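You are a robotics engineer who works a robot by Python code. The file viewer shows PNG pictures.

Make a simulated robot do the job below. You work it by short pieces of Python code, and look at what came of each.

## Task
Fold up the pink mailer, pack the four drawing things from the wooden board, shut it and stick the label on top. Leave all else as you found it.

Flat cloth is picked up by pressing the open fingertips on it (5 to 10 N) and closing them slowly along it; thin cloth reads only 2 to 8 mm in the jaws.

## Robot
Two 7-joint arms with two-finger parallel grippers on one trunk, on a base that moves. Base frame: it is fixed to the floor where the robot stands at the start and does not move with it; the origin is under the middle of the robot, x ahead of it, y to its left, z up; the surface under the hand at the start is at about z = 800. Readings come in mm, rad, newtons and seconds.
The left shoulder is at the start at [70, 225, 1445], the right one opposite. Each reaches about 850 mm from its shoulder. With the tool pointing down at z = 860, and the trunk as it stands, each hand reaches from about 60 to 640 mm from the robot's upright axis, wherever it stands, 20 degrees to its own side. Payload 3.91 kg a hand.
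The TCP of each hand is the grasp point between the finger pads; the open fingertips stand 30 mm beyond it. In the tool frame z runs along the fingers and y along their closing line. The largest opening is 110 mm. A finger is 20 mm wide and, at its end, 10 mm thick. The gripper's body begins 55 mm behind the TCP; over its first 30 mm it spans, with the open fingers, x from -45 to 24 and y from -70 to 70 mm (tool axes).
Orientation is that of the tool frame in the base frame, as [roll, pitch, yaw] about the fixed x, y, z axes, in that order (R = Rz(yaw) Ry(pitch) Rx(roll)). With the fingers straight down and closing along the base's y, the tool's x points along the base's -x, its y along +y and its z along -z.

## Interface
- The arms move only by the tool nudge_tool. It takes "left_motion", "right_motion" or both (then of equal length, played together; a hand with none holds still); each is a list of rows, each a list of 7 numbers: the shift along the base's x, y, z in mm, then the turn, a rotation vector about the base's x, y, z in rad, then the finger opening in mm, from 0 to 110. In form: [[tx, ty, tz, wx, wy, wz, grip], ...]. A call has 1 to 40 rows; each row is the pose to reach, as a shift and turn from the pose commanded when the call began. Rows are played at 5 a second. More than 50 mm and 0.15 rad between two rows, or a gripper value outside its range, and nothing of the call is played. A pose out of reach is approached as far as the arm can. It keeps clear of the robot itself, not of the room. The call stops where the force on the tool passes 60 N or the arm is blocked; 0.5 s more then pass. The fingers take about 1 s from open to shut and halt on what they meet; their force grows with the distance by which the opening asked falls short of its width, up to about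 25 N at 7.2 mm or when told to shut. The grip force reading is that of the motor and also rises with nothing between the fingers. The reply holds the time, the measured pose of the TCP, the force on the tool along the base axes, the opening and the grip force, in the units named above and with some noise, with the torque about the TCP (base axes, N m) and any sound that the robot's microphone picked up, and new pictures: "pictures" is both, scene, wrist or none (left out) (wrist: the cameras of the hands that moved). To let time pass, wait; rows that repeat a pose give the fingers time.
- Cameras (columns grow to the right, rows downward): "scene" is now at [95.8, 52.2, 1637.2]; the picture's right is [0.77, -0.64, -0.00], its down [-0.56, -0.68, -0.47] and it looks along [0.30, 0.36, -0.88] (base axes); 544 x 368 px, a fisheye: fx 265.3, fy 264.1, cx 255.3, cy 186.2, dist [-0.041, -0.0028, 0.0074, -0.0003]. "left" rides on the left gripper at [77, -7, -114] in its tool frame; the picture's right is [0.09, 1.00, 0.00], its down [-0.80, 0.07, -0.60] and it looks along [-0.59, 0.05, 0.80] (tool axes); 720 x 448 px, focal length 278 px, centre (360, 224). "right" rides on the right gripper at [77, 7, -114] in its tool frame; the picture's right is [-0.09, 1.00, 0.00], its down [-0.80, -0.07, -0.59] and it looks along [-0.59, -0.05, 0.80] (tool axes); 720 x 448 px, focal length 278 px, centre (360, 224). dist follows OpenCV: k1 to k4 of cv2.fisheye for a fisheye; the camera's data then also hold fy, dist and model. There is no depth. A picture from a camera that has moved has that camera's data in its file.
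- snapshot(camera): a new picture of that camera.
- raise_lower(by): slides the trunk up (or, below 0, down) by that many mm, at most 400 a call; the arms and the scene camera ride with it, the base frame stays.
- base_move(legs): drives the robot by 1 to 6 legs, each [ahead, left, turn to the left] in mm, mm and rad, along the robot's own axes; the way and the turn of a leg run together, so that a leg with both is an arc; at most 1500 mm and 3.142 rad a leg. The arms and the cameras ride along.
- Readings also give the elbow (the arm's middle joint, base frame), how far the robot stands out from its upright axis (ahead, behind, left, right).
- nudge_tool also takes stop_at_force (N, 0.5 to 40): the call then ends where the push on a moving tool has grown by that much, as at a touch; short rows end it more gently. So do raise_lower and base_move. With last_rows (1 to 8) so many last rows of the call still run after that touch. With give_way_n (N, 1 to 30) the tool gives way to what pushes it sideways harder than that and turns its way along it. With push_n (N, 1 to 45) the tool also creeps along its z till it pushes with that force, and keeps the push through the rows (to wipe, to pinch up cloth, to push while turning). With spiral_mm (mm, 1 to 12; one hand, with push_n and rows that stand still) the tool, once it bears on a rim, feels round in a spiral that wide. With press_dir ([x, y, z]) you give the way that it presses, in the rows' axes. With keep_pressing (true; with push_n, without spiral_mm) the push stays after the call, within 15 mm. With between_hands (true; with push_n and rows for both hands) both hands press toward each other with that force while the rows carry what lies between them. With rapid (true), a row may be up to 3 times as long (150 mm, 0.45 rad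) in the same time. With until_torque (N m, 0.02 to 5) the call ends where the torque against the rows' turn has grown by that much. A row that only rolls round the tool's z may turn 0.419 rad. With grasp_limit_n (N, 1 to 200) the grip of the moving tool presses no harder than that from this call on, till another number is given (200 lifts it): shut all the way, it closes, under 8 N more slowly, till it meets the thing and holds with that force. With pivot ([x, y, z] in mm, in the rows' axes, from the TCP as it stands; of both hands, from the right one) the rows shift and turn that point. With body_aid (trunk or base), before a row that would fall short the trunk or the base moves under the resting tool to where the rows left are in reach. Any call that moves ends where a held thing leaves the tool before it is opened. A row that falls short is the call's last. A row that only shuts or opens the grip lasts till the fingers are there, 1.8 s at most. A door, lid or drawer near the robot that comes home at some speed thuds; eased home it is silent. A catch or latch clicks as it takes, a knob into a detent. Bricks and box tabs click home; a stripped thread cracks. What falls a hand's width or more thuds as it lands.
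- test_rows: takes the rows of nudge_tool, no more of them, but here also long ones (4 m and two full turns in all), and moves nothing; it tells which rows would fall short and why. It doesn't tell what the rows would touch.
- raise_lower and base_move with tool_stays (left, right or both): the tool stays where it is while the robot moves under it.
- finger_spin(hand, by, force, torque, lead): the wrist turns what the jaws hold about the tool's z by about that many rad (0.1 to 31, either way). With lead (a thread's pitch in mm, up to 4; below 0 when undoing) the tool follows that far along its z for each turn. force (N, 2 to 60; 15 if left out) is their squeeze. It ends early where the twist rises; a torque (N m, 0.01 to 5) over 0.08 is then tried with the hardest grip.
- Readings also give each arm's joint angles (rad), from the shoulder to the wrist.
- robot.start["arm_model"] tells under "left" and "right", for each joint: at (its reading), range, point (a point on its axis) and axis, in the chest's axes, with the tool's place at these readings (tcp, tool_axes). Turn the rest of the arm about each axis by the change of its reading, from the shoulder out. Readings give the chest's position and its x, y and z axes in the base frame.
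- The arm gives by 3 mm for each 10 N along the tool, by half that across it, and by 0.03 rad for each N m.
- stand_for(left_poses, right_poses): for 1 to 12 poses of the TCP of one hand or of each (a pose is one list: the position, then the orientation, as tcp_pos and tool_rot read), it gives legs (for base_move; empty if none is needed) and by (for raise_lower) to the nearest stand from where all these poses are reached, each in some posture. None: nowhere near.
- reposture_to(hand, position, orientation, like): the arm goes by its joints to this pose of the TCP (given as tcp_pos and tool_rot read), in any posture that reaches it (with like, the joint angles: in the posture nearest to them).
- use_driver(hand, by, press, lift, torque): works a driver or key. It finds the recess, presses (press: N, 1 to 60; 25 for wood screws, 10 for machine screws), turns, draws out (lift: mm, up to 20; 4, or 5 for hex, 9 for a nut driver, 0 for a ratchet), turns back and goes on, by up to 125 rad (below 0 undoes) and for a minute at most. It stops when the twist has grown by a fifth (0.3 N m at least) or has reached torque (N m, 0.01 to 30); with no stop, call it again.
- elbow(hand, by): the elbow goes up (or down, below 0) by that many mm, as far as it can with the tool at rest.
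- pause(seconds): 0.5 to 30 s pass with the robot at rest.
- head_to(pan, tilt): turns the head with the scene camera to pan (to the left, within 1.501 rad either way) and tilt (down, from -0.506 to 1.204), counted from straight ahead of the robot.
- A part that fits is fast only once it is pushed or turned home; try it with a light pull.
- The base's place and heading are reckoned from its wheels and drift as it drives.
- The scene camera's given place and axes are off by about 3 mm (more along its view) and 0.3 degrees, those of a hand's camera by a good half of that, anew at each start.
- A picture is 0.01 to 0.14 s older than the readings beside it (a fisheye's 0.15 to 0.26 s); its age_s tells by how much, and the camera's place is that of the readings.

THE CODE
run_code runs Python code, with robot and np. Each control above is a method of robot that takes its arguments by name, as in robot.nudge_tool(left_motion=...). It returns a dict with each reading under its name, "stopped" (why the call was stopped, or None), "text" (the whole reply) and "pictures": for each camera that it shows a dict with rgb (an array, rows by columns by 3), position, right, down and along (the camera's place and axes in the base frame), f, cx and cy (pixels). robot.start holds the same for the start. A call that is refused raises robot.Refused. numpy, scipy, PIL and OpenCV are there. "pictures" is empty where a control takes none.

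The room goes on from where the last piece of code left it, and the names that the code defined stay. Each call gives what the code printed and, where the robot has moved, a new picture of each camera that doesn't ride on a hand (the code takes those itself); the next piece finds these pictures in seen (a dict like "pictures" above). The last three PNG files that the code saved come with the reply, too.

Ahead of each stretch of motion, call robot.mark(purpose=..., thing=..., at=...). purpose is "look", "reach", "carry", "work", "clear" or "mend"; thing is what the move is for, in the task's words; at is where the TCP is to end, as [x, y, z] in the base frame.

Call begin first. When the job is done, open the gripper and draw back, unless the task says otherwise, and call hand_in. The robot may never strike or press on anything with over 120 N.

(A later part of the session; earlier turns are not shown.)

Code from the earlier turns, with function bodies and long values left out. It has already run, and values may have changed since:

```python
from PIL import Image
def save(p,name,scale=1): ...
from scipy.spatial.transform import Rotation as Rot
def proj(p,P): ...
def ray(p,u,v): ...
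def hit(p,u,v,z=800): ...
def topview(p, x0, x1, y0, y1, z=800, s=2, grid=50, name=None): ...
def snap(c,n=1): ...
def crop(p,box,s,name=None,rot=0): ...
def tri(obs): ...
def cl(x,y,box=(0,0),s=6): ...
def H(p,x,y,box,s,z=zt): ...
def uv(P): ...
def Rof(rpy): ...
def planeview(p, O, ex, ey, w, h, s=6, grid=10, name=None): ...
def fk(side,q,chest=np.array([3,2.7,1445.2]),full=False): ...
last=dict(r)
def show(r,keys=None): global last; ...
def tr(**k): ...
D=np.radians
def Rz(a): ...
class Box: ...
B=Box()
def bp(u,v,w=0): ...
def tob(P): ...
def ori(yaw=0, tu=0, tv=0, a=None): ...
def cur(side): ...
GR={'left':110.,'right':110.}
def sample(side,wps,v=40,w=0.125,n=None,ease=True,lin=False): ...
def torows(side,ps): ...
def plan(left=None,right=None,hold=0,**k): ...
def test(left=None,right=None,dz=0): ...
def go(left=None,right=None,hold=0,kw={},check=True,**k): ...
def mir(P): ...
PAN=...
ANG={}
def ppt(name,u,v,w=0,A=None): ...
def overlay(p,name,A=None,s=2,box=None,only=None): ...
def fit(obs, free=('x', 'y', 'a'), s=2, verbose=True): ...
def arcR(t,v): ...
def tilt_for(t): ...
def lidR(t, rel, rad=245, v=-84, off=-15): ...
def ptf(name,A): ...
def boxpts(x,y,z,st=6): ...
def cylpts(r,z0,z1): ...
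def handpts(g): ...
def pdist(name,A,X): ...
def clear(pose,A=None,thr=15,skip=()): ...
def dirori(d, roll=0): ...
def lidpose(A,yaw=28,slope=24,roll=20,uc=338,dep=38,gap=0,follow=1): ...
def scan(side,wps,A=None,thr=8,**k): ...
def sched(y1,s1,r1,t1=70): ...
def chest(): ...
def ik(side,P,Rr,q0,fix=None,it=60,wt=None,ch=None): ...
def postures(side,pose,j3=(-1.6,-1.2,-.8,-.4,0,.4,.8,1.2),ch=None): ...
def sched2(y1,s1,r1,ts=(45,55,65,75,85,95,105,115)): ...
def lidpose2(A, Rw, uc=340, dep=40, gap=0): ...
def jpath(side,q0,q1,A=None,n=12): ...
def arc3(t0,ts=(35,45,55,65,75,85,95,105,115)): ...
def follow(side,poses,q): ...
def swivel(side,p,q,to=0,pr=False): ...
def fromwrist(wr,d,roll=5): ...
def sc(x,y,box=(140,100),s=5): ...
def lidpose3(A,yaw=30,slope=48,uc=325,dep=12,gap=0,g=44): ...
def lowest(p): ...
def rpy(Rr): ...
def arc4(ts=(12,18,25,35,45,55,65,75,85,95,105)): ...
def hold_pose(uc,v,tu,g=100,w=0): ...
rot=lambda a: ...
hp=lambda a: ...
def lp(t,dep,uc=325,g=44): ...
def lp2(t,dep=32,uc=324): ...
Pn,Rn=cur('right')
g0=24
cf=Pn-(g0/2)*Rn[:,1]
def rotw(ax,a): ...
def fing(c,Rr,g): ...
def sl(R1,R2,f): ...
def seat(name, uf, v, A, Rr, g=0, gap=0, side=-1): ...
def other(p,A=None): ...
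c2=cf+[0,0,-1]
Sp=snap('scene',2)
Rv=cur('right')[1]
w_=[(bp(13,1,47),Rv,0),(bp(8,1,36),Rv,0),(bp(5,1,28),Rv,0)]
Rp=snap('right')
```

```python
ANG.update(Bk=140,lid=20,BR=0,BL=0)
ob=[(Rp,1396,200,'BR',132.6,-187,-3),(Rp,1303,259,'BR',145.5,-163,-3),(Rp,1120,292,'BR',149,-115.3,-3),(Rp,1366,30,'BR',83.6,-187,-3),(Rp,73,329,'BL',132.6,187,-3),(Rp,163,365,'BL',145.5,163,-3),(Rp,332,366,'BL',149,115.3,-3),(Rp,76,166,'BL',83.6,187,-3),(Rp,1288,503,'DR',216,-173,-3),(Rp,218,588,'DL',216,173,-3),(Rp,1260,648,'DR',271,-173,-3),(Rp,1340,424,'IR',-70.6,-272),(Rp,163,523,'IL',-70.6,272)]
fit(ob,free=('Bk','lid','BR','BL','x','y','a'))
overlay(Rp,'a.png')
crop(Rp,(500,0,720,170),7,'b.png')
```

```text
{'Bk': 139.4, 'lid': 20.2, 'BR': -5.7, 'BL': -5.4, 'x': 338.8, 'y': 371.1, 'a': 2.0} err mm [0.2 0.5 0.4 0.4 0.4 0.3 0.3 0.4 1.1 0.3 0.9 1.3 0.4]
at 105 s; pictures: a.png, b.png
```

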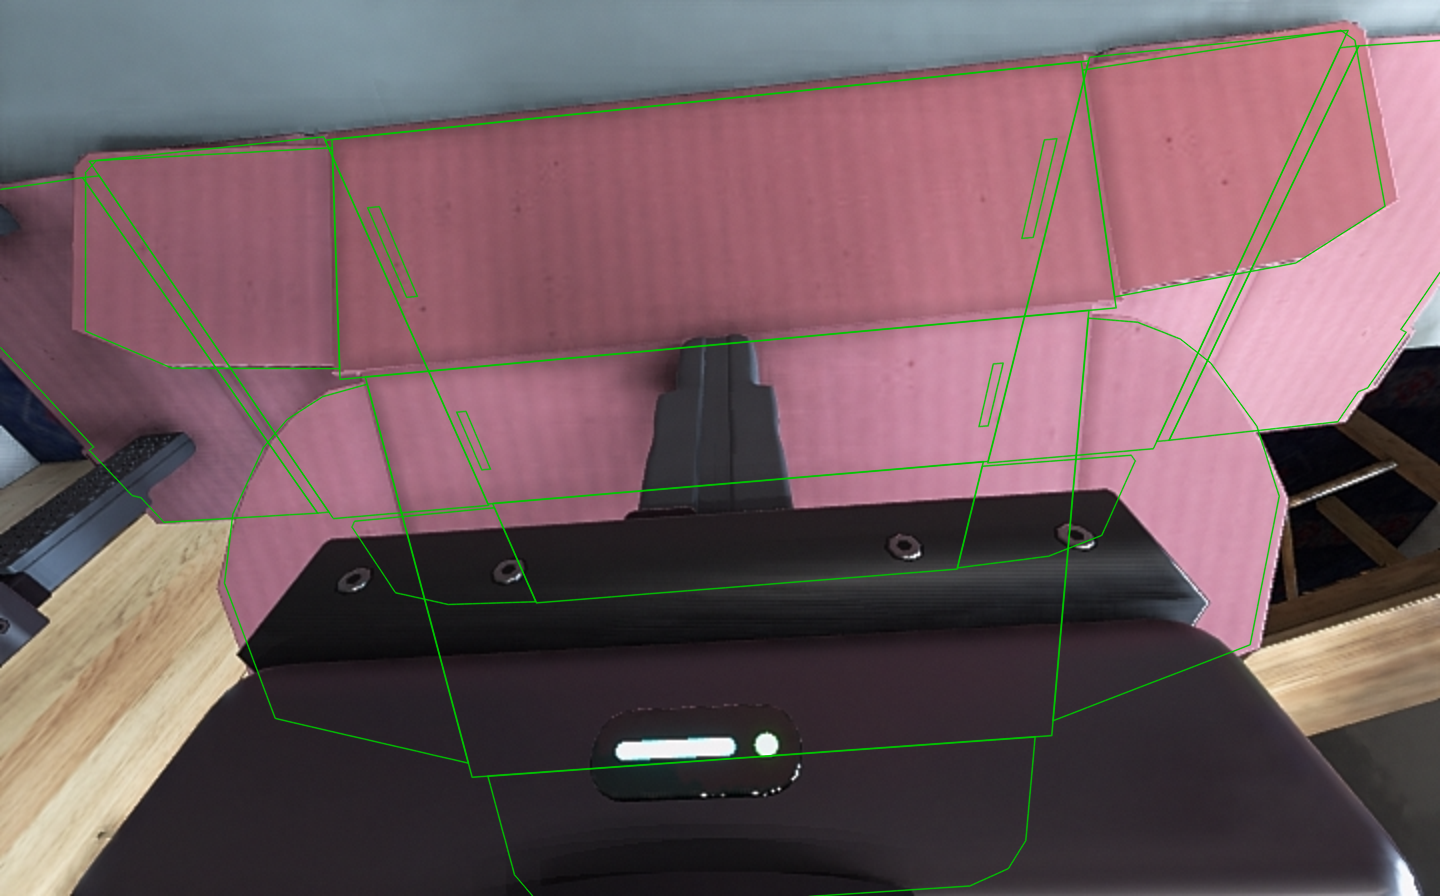

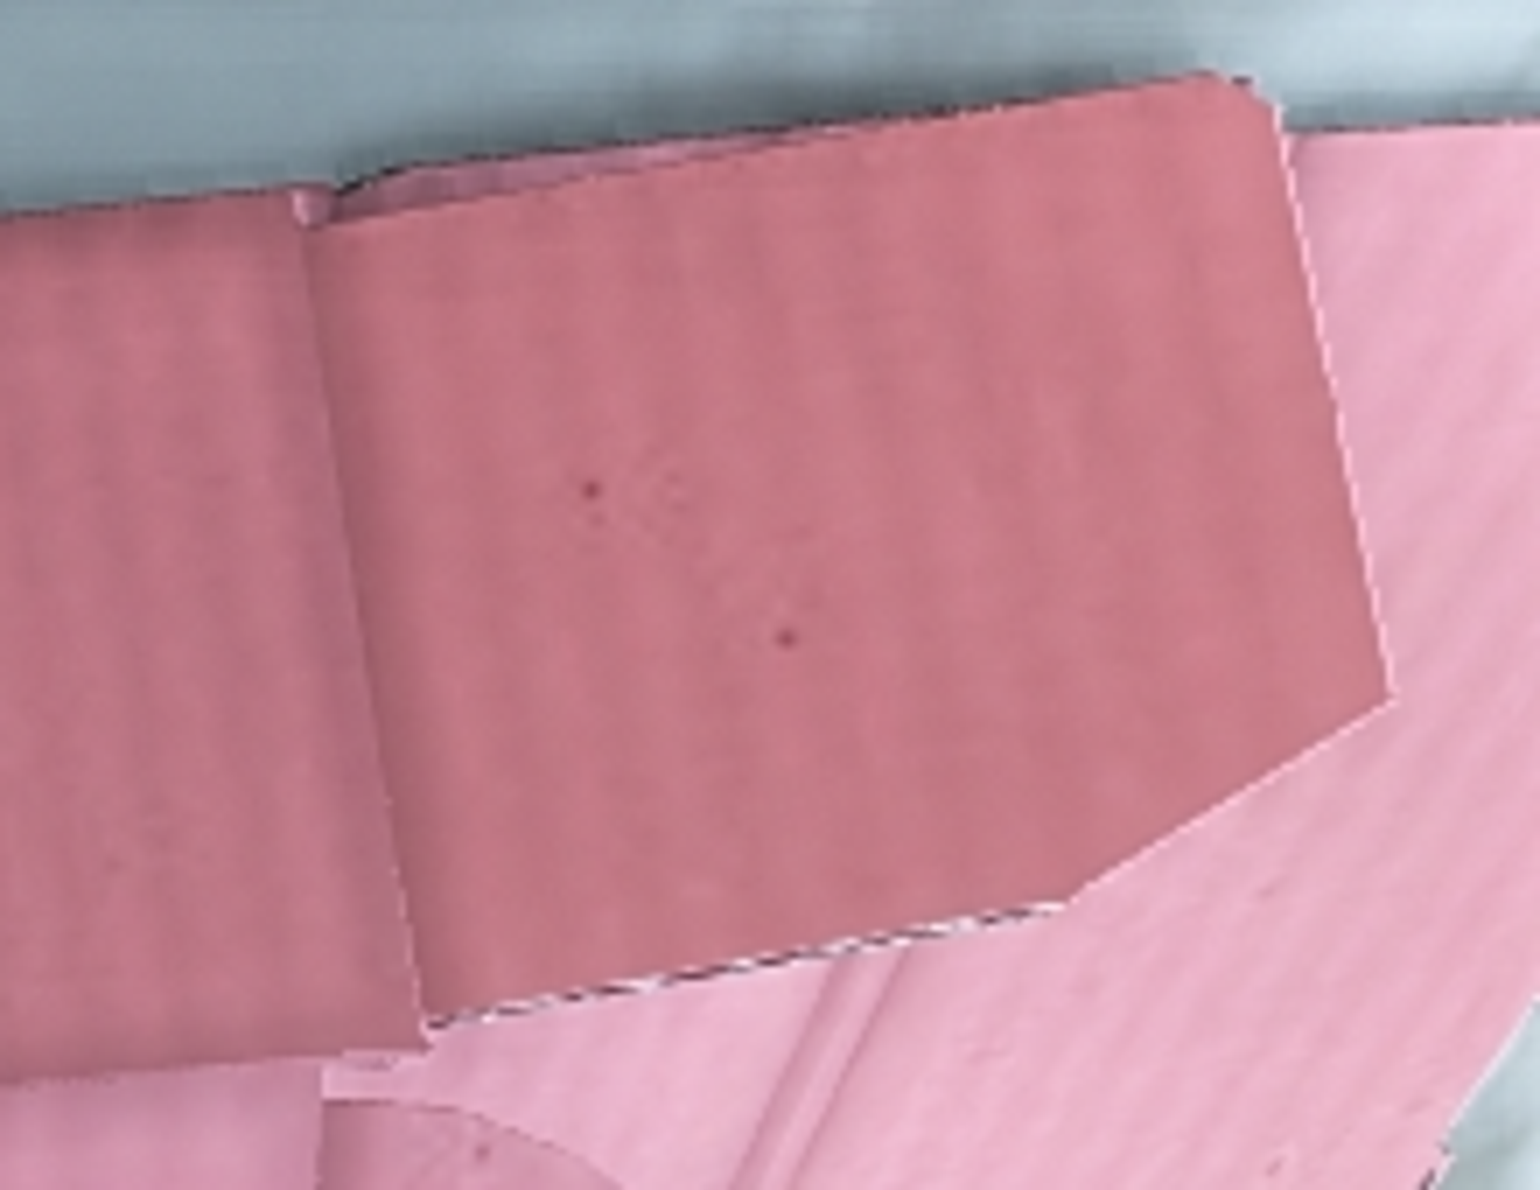

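```python
for s_ in (1,3,6):
    r=robot.pause(seconds=s_);print(r['time'],r['right_contact_force'],r['right_tcp_pos'])
show(r)
```

```text
106.2 [-0.6, 0.1, 5.7] [352.8, 372.6, 888.3]
109.2 [-0.8, -0.8, 5.7] [352.7, 372.6, 888.1]
115.2 [-0.2, 0.0, 3.9] [352.8, 372.5, 888.1]
t 115.2 stopped: None
left [349.6, 607.1, 833.3] [3.138, -0.008, 1.608] F [-3.6, 1.3, 24.9] T [-0.06, 0.3, 0.11] open 80.4 0.9 q [0.068, -0.002, 0.054, 1.6, -0.108, -1.665, -1.487] elb [-10.5, 592.9, 1011.4]
right [352.8, 372.5, 888.1] [3.112, 0.0, 0.038] F [-0.2, 0.0, 3.9] T [0.0, 0.05, -0.01] open 0.1 19.1 q [1.44, 0.086, -1.922, 1.285, -1.215, -0.037, -0.382] elb [249.3, 136.6, 1258.9]
at 115 s; pictures: scene
```

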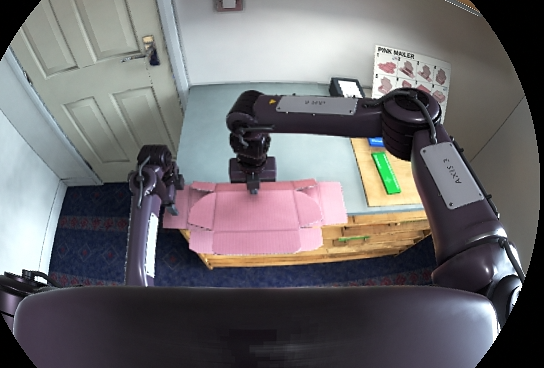

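```python
Rv=cur('right')[1]
w_=[seat('lid',76.3+r_,v_,{'Bk':W_,'lid':b_},Rv) for W_,b_,r_,v_ in ((132,16,100,-5),(124,13,135,-15),(114,11,180,-30),(103,10,225,-45),(90,10,255,-55))]
w_+=[(bp(150,-60,243),Rv,0),(bp(200,-62,222),Rv,0),(bp(235,-65,205),Rv,0)]
print([tob(p[0]).round() for p in w_])
print(tr(**plan(None,w_,v=30)))
R2=ori(150,0,30)
w2=[(p[0],sl(Rv,R2,min(1,i/5)),0) for i,p in enumerate(w_)]
print(tr(**plan(None,w2,v=30)))
```

```text
[array([17., -5., 72.]), array([  3., -15., 105.]), array([ -2., -30., 156.]), array([ 14., -45., 212.]), array([ 58., -55., 253.]), array([150., -60., 243.]), array([200., -62., 222.]), array([235., -65., 205.])]
right hand would fall short: row 13, 14, 15 (row 13: joint 3 at its end (1 is at the shoulder); short by 5.0 mm and 0.0 rad; another posture of the arm reaches the last pose; with body_aid the robot looks for a place from which the rows are in reach)
every row is in reach
at 115 s; pictures: scene
```

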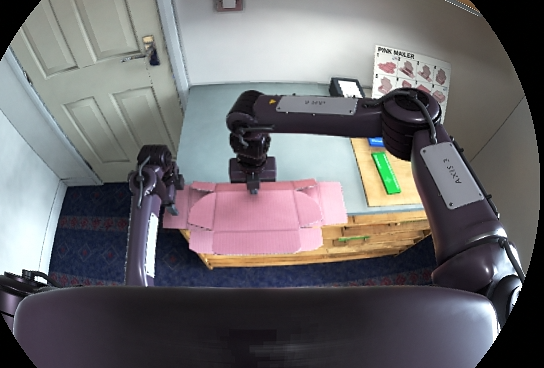

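```python
w_[-3:]=[(bp(145,-60,250),Rv,0),(bp(195,-62,243),Rv,0),(bp(235,-65,236),Rv,0)]
w2=[(p[0],sl(Rv,R2,min(1,i/5)),0) for i,p in enumerate(w_)]
robot.mark(purpose='clear',thing='lid of the pink mailer',at=list(w2[-1][0]-30*R2[:,2]))
r=go(None,w2,v=28)
ANG.update(Bk=63,lid=10,BR=0,BL=0)
Rp=snap('right');overlay(Rp,'a.png');Sp=snap('scene',2);overlay(Sp,'b.png',s=6,box=(150,60,370,280));Lp=snap('left');overlay(Lp,'c.png')
```

```text
rows 16
t 119.5 stopped: None
left [349.8, 606.9, 833.2] [3.139, -0.005, 1.608] F [-3.4, 1.6, 25.3] T [-0.06, 0.33, 0.04] open 80.2 0.1 q [0.066, -0.007, 0.066, 1.609, -0.154, -1.672, -1.456] elb [-12.6, 593.4, 1006.4]
right [578.4, 300.6, 1063.9] [-2.676, 0.257, -0.424] F [-0.6, 0.6, -1.1] T [-0.03, 0.01, 0.0] open 0.1 19.6 q [1.625, -0.042, -2.327, 0.297, -0.859, 1.192, -0.248] elb [252.6, 171.7, 1308.0]
  > right joints allow a turn about the tool's z of: [3.142, -3.316]
  tip right [236.8 -63.8 234.7]
at 119 s; pictures: scene, a.png, b.png, c.png
```

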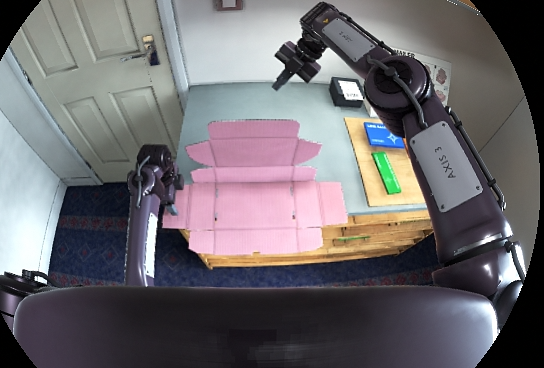

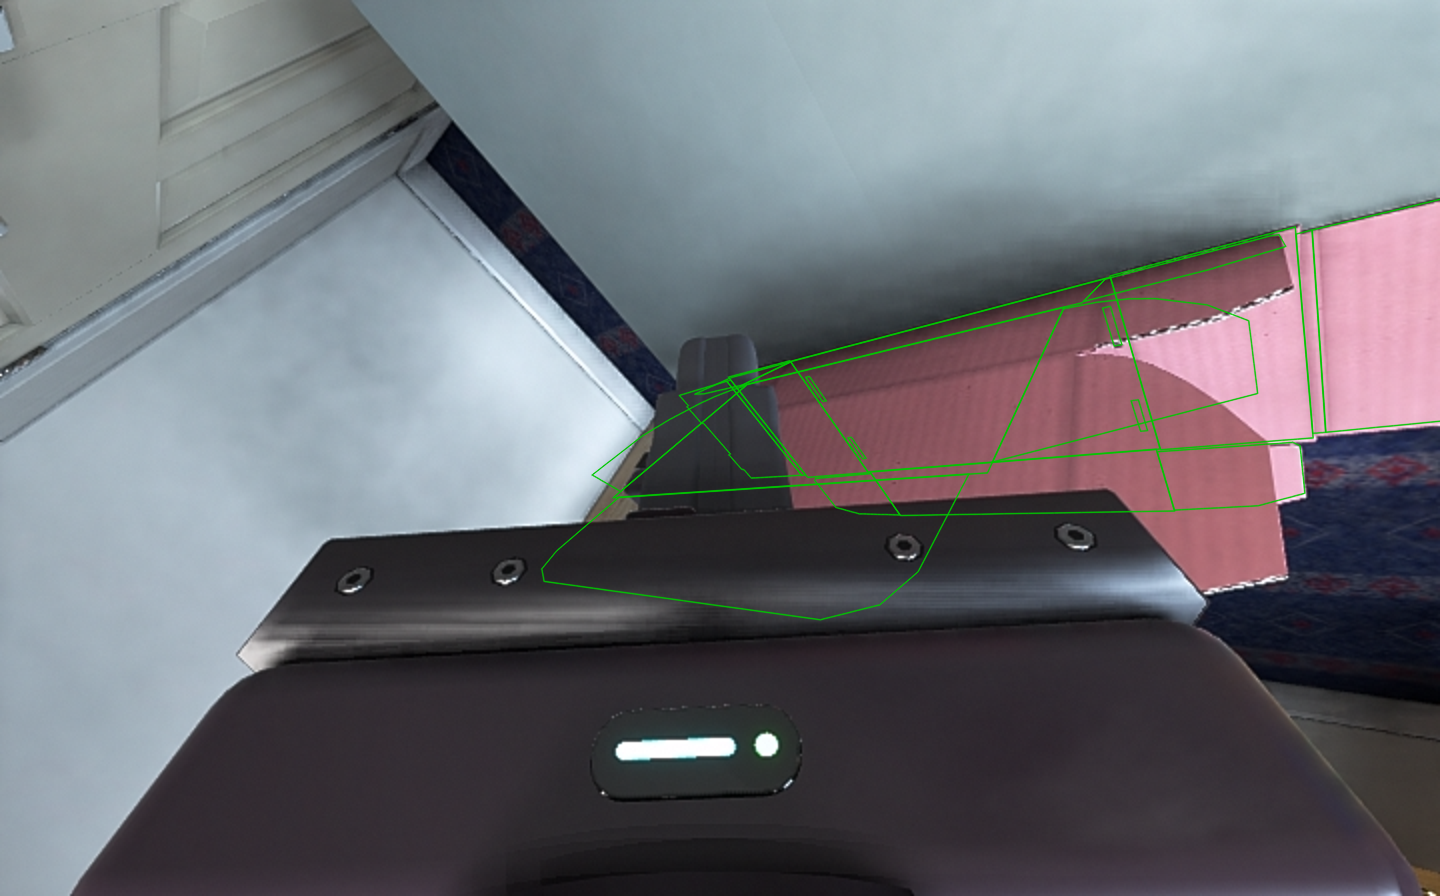

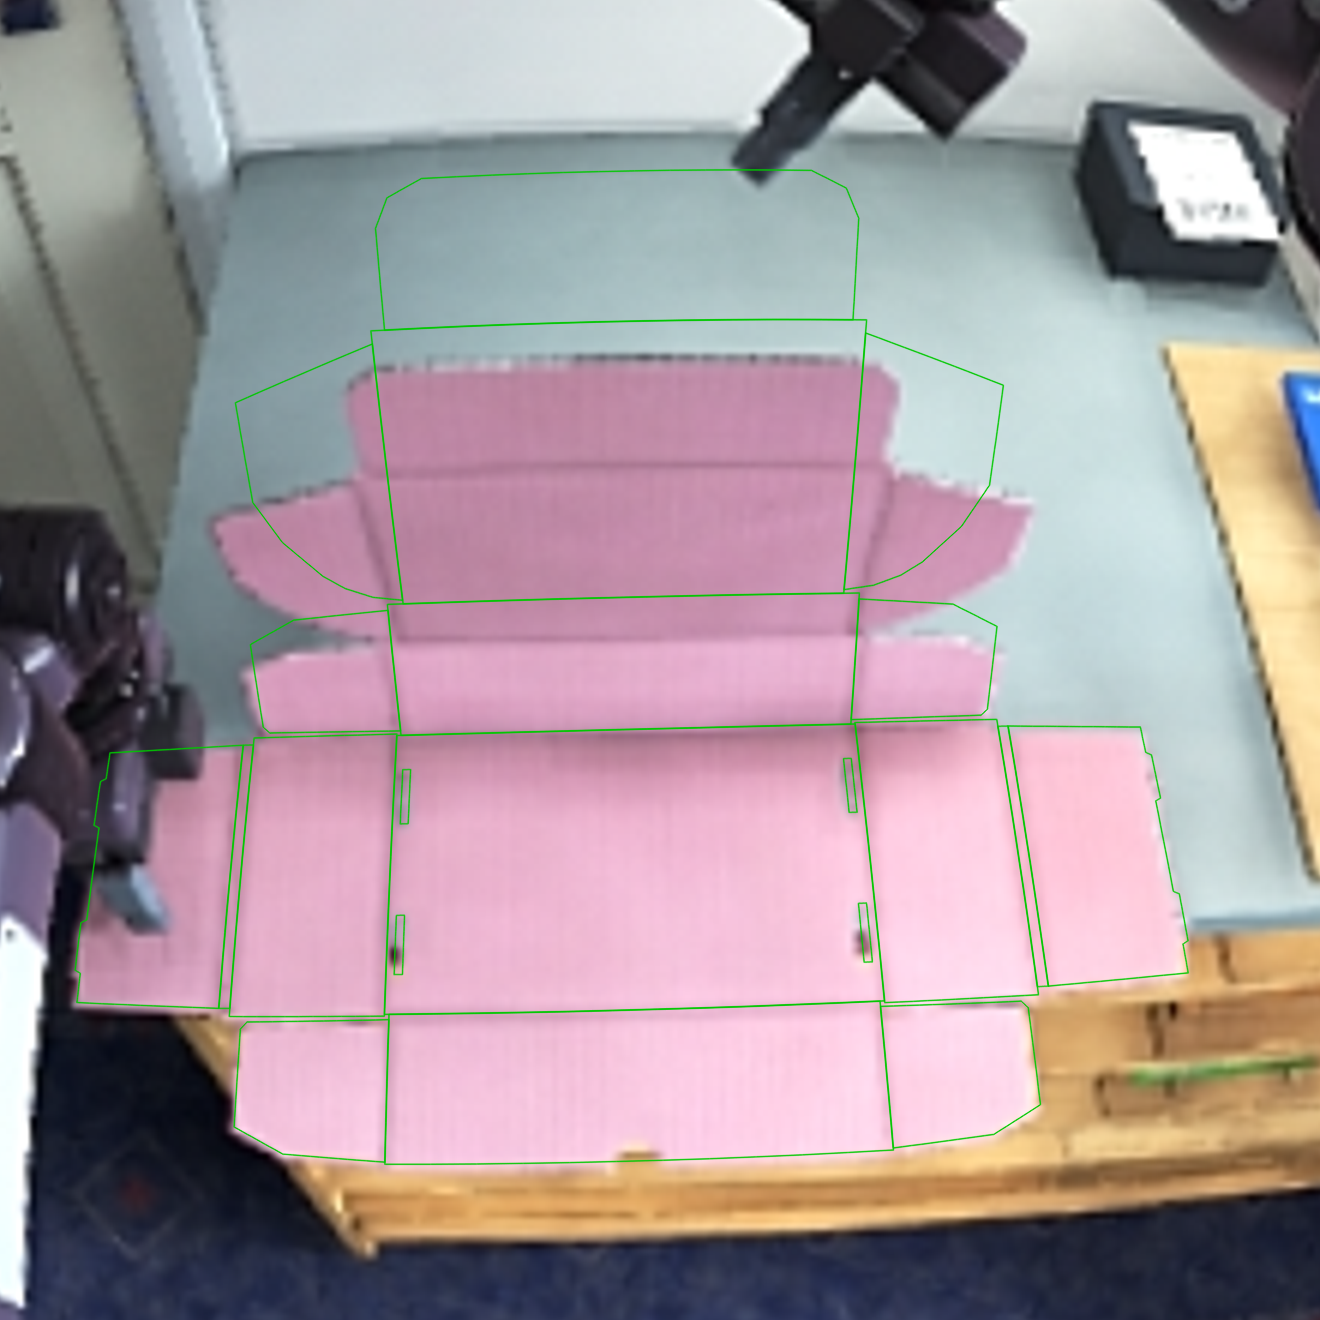

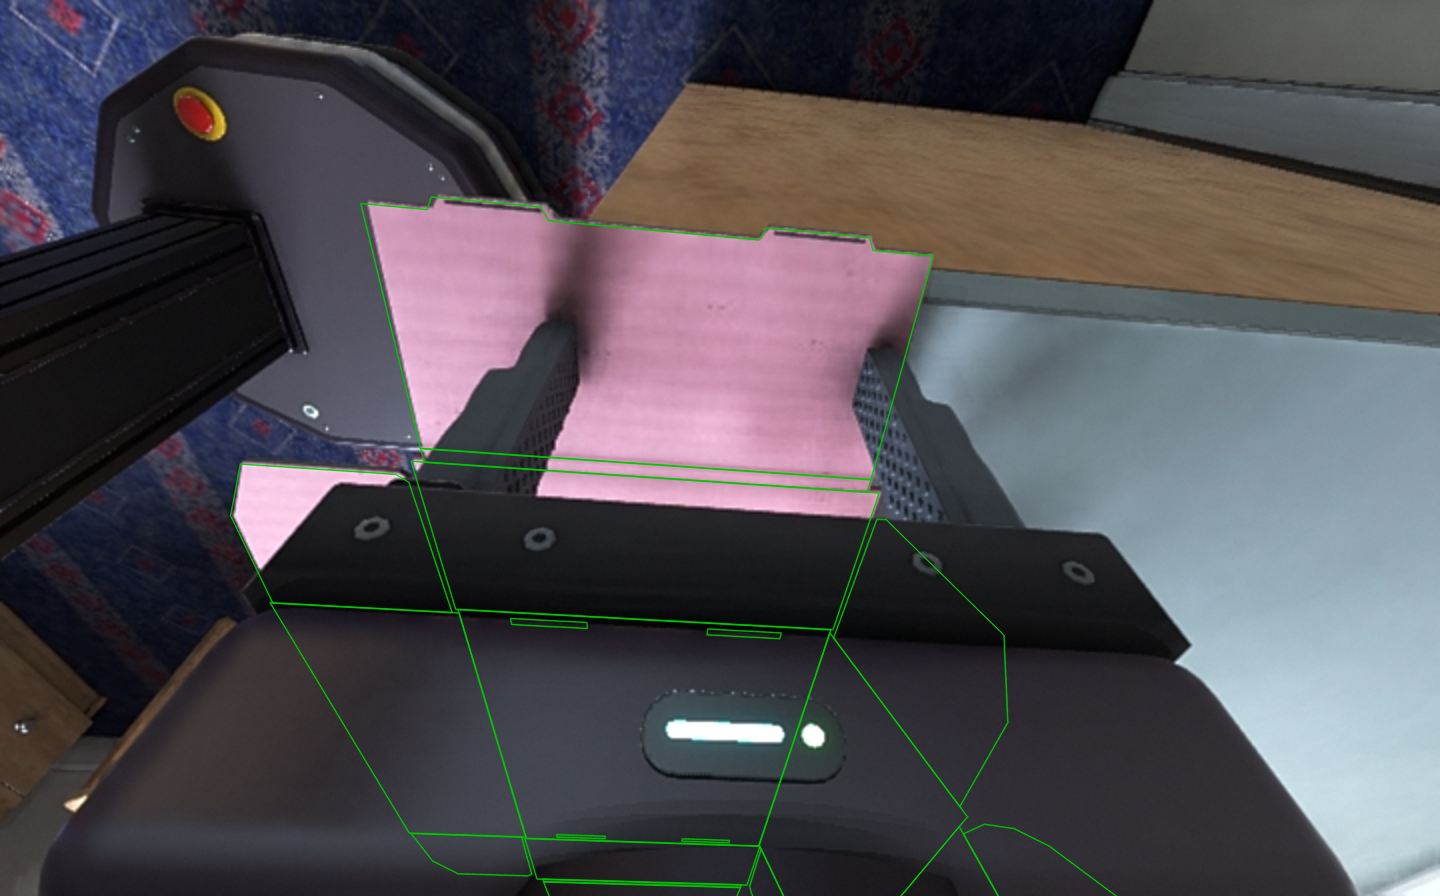

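```python
def sc(x,y,box=(150,60),s=6): return ((box[0]+x/s)*2,(box[1]+y/s)*2)
ob=[(Rp,1293,289,'BR',132.6,-187,-1.5),(Rp,1100,348,'BR',149,-115.3,-1.5),(Rp,1287,577,'DR',271,-173,-1.5),(Rp,1268,443,'DR',216,-173,-1.5),(Sp,*sc(1033,503),'DR',271,-173),(Sp,*sc(212,521),'DL',271,173),(Sp,*sc(890,463),'lid',303.6,-107.5),(Sp,*sc(356,478),'lid',303.6,107.5)]
fit(ob,free=('Bk','lid'))
overlay(Sp,'b.png',s=6,box=(150,90,370,280));overlay(Rp,'a.png')
print(last['chest position'])
```

```text
{'Bk': 84.0, 'lid': 14.6} err mm [0.8 2.5 0.8 0.5 3.  2.4 3.5 3.3]
[-116.8, 365.2, 1303.5]
at 119 s; pictures: b.png, a.png
```

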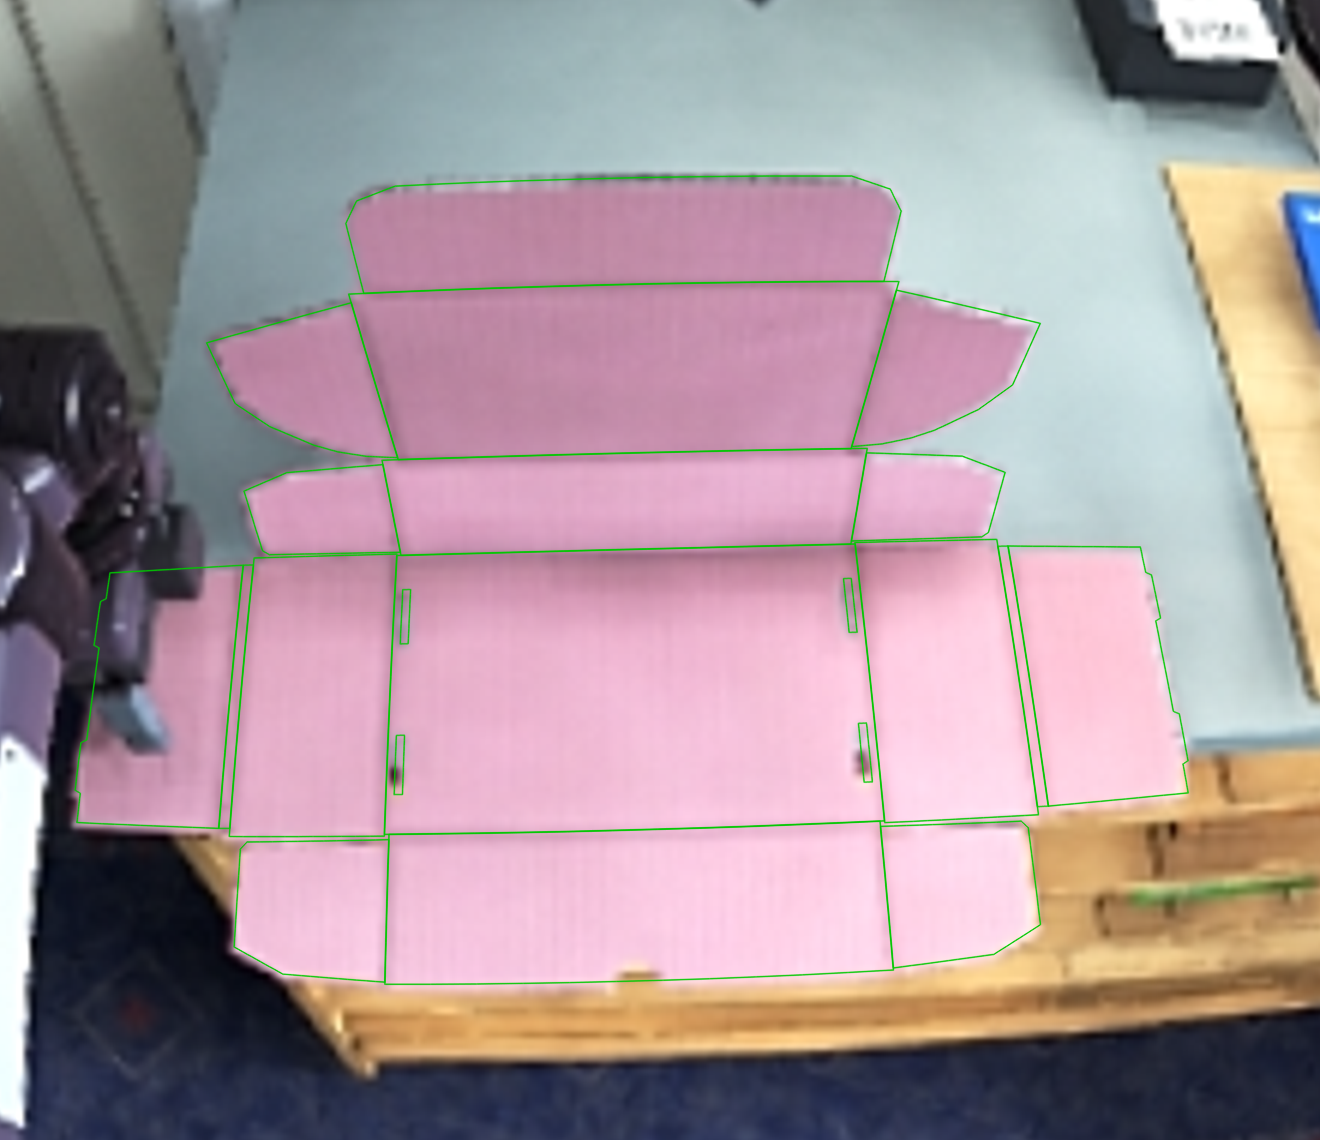

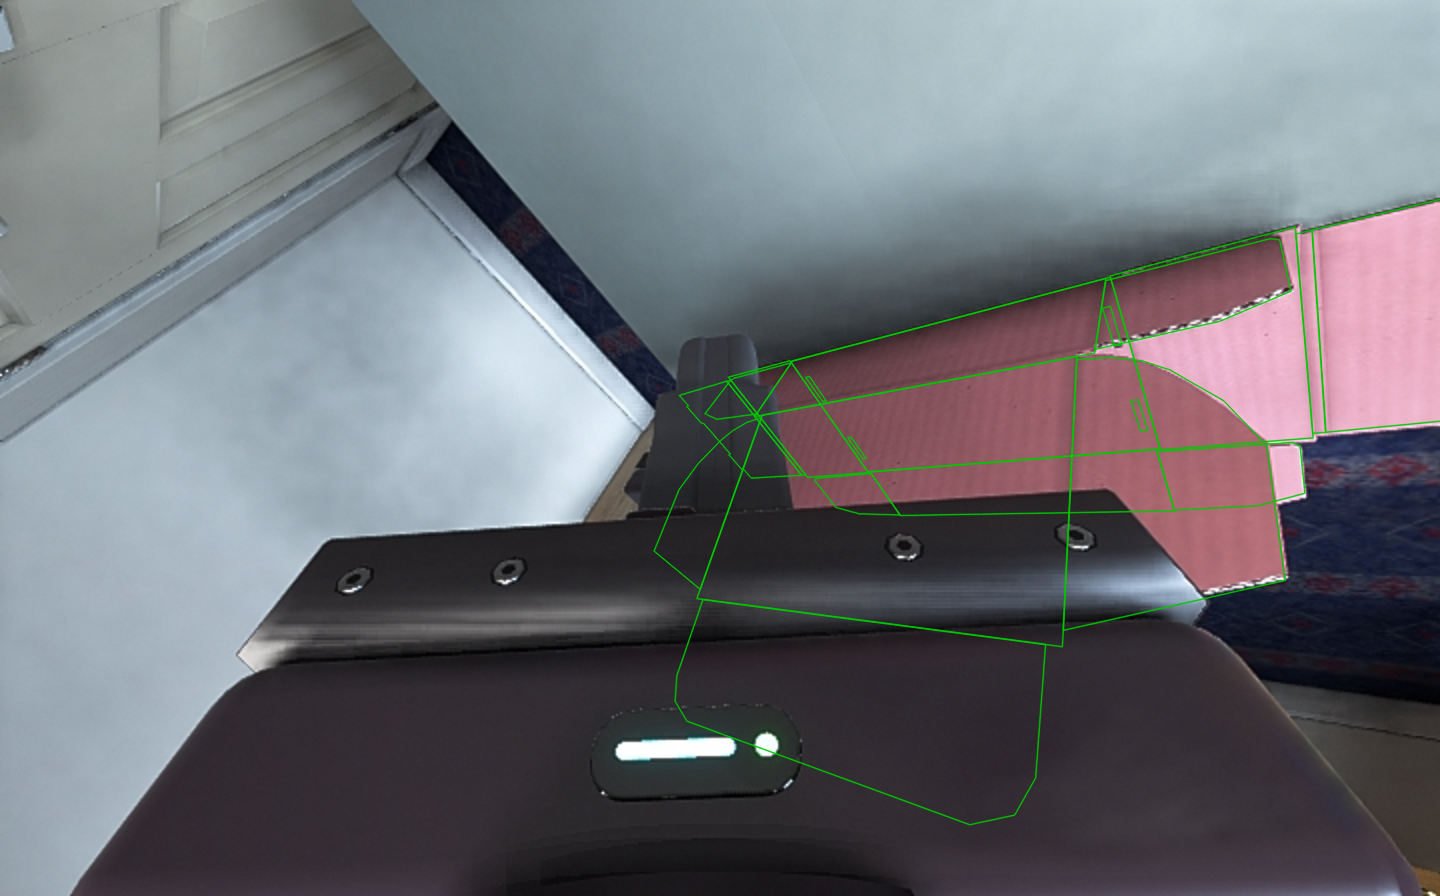

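```python
def frontpose(t,yaw=180,v=85):
    tu=np.interp(t,[0,55,90,139],[45,45,35,18]);Rr=ori(yaw,tu,0);d=Rr[:,2]
    up=Rz(B.a)@np.array([np.cos(D(tu)),0,np.sin(D(tu))])
    if t<=45: return ppt('F',-150,v,-3,{'F':t})+16*d-10*up,Rr,0
    return ppt('F',-76.3-np.interp(t,[45,90,139],[58,60,63]),v,-3,{'F':t})-10*up,Rr,0
fs=(0,10,20,32,45,60,75,90,105,120,132,140)
PL=cur('left')+(80,)
for yaw in (180,0):
    f0=frontpose(0,yaw)
    if yaw==180: via=[(bp(190,-215,215),ori(155,10,25),0),(bp(20,-250,150),ori(165,25,15),0),(bp(-140,-140,70),ori(175,40,5),0)]
    else: via=[(bp(190,-215,215),ori(120,10,25),0),(bp(20,-250,150),ori(75,20,15),0),(bp(-140,-140,70),ori(30,35,5),0)]
    via+=[(f0[0]+[-45,-55,8],f0[1],0),(f0[0]+[-22,0,-6],f0[1],0)]
    print(yaw,test(None,via+[frontpose(t,yaw) for t in fs])[:250])
    print([clear(frontpose(t,yaw),{**ANG,'F':t},15,skip=('F',)) for t in (90,120,140)])
```

```text
180 right hand would fall short: row 9, 10, 11, 12, 13, 14 (row 9: joint 5, 7 at its end (1 is at the shoulder); short by 10.0 mm and 0.0 rad; another posture of the arm reaches the last pose; with body_aid the robot looks for a place from which the rows
[{}, {}, {}]
0 right hand would fall short: row 14, 15, 16, 17 (row 14: the arm would meet the robot's body; short by 18.0 mm and 0.087 rad; another posture of the arm reaches the last pose; with body_aid the robot looks for a place from which the rows are in reach
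[{}, {}, {}]
at 119 s; pictures: scene
```

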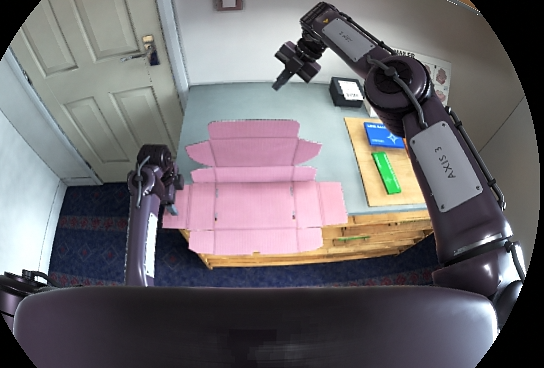

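```python
Pl,Rl=cur('left')
Rh=ori(0,8,0)
Lw=[(Pl+[0,0,20],Rl,80),(bp(0,170,35),ori(-55,4,0),70),(bp(4,80,30),ori(-10,8,0),60),(bp(6,62,14),Rh,60),(bp(6,62,4),Rh,60,8)]
scan('left',Lw,thr=10,v=35)
for yaw in (180,90,0):
    f0=frontpose(0,yaw,-85)
    via=[(bp(190,-215,215),ori(150+(yaw-150)*.2,10,25),0),(bp(20,-255,150),ori(150+(yaw-150)*.5,22,15),0),(bp(-150,-180,60),ori(150+(yaw-150)*.85,38,5),0)]
    via+=[(f0[0]+[-42,-15,2],f0[1],0),(f0[0]+[-20,0,-6],f0[1],0)]
    print(yaw,test(Lw,via+[frontpose(t,yaw,-85) for t in fs])[:250])
    print([clear(frontpose(t,yaw,-85),{**ANG,'F':t},15,skip=('F',)) for t in (90,120,140)])
    for t in (0,140): postures('right',frontpose(t,yaw,-85),j3=(-1.9,-1.4,-.9,-.4))
```

```text
row 4 [ 10. 212.  32.] {'body-DL': 8.1}
  row 5 [  5. 197.  34.] {'body-DL': 3.8}
  row 6 [  2. 183.  35.] {'body-DL': 0.7}
  row 7 [ -0. 169.  35.] {'body-DL': 0.1}
  row 8 [ -0. 157.  35.] {'body-DL': 0.0}
  row 9 [ -0. 145.  35.] {'body-DL': 2.5}
  row 10 [  0. 133.  34.] {'body-DL': 6.1}
  row 17 [ 6. 62.  7.] {'fing-base': 5.6}
  row 18 [ 6. 62.  4.] {'fing-base': 2.6}
180 every row is in reach
[{}, {}, {}]
    [ 0.33  0.59 -1.9   1.85  1.35 -0.93 -2.57] [  30.  -12. 1055.]
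    [-0.09  0.59 -1.4   1.88  1.15 -0.71 -2.78] [ -68.  -11. 1043.]
    [-0.87 -0.13 -0.4   1.96  0.39 -0.28  2.84] [-264.  184. 1098.]
    [ 1.31  0.52 -1.9   1.87 -1.09 -0.65 -0.33] [ 211.    7. 1228.]
    [ 0.89  0.58 -1.4   1.84 -1.3  -0.88 -0.55] [ 157.   -9. 1142.]
    [-0.13 -0.38 -0.4   1.81  1.44 -1.08  1.92] [ -68.  258. 1028.]
90 every row is in reach
[{}, {}, {}]
    [ 0.33  0.59 -1.9   1.85  1.35 -0.93 -1.  ] [  30.  -12. 1055.]
    [-0.09  0.59 -1.4   1.88  1.15 -0.71 -1.2 ] [ -68.  -11. 1043.]
    [-0.51  0.39 -0.9   1.92  0.87 -0.49 -1.46] [-174.   39. 1049.]
    [-0.87 -0.13 -0.4   1.96  0.39 -0.28 -1.87] [-264.  184. 1098.]
    [ 1.31  0.52 -1.9   1.87 -1.09 -0.65  1.24] [ 211.    7. 1228.]
    [ 0.89  0.58 -1.4   1.84 -1.3  -0.88  1.02] [ 157.   -9. 1142.]
    [ 0.04  0.21 -0.4   1.87 -1.15 -1.48 -0.  ] [ -18.   86. 1009.]
0 every row is in reach
[{}, {}, {}]
    [ 0.33  0.59 -1.9   1.85  1.35 -0.93  0.57] [  30.  -12. 1055.]
    [-0.09  0.59 -1.4   1.88  1.15 -0.71  0.37] [ -68.  -11. 1043.]
    [-0.51  0.39 -0.9   1.92  0.87 -0.49  0.11] [-174.   39. 1049.]
    [-0.87 -0.13 -0.4   1.96  0.39 -0.28 -0.3 ] [-264.  184. 1098.]
    [ 1.31  0.52 -1.9   1.87 -1.09 -0.65  2.81] [ 211.    7. 1228.]
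    [ 0.89  0.59 -1.4   1.84 -1.3  -0.87  2.59] [ 157.   -9. 1142.]
    [ 0.04  0.21 -0.4   1.87 -1.15 -1.48  1.57] [ -18.   86. 1009.]
at 119 s; pictures: scene
```

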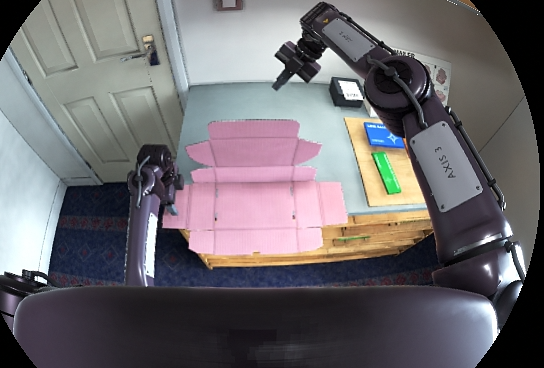

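```python
import inspect
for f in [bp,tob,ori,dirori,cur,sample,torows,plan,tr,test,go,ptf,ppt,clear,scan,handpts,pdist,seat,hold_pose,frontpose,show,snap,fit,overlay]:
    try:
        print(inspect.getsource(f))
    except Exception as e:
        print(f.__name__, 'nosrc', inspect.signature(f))
print(PAN)
print(ANG, fs, GR)
p=snap('scene','s0')
```

```text
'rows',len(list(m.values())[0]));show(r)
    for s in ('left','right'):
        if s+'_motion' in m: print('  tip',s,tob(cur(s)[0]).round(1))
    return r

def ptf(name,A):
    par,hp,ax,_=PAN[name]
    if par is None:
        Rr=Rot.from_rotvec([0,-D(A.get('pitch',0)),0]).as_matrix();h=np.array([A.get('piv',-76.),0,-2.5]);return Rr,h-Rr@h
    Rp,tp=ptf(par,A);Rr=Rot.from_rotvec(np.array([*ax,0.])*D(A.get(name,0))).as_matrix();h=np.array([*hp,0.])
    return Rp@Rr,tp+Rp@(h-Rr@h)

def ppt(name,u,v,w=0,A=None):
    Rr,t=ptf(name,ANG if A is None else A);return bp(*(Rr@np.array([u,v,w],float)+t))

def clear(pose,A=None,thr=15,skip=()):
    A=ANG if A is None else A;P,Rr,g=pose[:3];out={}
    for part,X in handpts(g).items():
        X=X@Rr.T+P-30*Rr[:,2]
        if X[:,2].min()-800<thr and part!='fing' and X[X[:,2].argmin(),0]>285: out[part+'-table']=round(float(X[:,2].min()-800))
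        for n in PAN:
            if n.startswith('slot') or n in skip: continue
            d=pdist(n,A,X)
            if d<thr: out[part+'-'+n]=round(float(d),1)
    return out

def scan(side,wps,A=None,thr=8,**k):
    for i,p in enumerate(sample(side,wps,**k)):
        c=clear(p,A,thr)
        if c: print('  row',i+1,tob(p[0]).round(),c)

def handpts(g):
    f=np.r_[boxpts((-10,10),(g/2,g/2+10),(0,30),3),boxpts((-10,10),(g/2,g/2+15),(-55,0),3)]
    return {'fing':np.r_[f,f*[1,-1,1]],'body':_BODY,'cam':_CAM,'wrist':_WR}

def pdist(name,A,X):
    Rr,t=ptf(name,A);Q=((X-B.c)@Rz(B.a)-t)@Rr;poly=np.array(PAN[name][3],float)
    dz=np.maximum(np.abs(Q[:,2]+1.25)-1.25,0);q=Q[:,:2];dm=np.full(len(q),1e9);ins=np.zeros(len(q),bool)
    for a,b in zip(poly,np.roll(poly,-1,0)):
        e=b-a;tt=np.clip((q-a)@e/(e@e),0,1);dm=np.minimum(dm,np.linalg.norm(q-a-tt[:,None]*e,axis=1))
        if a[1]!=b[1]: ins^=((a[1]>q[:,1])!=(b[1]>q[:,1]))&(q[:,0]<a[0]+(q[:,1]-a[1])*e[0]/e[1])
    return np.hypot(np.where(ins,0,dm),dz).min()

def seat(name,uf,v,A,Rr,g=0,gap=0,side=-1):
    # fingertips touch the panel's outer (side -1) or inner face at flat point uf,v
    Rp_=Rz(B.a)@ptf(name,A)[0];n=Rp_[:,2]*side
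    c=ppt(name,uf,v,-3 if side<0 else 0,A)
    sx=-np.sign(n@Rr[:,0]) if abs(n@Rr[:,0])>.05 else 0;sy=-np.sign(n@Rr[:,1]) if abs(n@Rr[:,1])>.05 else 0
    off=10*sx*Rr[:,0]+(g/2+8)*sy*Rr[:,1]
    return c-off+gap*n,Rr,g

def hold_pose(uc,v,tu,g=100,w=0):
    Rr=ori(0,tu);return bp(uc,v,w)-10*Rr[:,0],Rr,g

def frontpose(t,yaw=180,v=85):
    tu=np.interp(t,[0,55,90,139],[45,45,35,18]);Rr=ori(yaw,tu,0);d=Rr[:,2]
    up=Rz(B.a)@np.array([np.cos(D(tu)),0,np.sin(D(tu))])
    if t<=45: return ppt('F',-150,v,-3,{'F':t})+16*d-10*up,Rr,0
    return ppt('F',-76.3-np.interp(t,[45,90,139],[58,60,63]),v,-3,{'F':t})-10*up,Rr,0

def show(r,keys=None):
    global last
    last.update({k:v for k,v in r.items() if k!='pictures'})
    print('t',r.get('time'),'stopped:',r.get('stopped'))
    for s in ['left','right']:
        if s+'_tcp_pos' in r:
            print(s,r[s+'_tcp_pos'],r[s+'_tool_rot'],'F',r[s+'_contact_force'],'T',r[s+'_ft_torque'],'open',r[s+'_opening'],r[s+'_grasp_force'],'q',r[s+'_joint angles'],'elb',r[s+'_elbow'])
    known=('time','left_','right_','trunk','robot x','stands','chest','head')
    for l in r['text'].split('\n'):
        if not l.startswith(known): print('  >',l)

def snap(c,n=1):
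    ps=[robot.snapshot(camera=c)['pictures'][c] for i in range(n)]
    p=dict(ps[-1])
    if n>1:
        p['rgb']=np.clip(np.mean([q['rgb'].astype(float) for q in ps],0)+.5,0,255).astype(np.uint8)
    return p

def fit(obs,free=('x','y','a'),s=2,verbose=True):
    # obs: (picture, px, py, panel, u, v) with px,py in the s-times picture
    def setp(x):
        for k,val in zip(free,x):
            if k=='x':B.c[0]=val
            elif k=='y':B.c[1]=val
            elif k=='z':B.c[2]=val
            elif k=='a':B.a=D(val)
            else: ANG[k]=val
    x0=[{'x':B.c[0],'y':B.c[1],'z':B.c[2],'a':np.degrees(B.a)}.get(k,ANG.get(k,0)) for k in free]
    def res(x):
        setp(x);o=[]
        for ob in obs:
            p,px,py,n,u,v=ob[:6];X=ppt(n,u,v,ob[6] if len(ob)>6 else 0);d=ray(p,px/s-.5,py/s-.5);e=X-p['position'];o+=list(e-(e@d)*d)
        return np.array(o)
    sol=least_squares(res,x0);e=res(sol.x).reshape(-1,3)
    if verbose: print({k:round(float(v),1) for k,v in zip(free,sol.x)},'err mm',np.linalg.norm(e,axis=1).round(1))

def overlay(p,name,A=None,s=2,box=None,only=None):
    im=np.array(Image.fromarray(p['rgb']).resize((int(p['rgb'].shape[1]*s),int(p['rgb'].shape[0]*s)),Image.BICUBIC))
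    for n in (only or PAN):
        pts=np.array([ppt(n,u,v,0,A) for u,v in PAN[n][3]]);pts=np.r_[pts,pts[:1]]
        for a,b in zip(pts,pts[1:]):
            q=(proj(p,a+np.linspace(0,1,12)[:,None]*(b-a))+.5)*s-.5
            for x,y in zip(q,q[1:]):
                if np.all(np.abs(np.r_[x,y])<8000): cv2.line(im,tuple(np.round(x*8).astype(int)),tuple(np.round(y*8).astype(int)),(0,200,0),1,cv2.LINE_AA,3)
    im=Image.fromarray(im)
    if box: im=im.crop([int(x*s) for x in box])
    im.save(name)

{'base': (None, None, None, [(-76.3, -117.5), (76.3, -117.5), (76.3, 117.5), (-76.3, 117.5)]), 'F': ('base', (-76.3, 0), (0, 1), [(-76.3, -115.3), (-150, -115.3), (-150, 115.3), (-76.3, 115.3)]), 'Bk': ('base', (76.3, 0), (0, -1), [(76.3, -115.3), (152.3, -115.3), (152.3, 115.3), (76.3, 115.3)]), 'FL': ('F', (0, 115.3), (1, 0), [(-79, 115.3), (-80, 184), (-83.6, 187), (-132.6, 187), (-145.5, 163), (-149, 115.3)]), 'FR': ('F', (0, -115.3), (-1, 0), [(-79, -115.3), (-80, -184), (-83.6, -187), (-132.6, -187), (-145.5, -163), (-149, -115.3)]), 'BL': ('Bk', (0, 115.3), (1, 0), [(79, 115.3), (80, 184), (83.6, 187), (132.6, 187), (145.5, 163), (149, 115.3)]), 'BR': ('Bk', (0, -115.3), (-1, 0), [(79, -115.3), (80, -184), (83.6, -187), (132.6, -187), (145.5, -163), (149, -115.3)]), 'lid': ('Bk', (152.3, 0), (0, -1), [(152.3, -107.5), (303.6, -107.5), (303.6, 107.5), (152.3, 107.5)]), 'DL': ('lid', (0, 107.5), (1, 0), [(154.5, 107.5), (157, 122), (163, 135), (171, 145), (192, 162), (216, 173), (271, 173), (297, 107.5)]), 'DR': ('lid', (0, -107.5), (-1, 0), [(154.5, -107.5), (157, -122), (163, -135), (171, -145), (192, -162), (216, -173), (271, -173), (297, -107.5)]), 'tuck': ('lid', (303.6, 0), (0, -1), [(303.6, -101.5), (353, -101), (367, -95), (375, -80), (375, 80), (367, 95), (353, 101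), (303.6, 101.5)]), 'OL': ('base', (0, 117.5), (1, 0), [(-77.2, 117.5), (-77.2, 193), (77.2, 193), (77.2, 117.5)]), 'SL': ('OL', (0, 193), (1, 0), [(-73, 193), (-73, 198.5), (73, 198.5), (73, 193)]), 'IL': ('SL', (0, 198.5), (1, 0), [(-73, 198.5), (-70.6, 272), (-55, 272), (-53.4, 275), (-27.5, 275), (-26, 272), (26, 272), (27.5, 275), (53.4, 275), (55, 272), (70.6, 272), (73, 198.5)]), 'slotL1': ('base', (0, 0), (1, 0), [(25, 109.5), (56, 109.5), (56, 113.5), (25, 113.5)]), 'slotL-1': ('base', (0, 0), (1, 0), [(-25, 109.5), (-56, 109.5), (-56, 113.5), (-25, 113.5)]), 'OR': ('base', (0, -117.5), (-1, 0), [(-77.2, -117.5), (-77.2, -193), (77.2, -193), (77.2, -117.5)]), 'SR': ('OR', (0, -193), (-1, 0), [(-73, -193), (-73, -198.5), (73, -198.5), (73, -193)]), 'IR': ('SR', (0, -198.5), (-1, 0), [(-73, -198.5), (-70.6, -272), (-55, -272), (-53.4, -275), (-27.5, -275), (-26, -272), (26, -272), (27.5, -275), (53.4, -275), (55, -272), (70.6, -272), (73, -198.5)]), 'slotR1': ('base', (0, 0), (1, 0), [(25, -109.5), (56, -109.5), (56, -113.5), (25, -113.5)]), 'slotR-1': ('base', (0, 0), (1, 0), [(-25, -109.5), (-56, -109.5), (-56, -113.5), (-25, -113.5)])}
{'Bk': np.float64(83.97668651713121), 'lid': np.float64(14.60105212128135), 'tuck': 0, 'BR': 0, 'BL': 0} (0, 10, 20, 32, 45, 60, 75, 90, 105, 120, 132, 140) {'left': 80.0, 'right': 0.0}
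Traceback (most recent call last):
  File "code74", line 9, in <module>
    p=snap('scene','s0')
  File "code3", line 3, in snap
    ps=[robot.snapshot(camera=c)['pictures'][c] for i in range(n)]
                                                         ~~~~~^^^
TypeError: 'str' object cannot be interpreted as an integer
at 119 s; pictures: none, as the robot has not moved
```

```python
p=snap('scene',3)
overlay(p,'ov.png',s=2.5)
Image.fromarray(p['rgb']).resize((1360,920),Image.BICUBIC).save('sc.png')
```

```text
at 119 s; pictures: ov.png, sc.png
```

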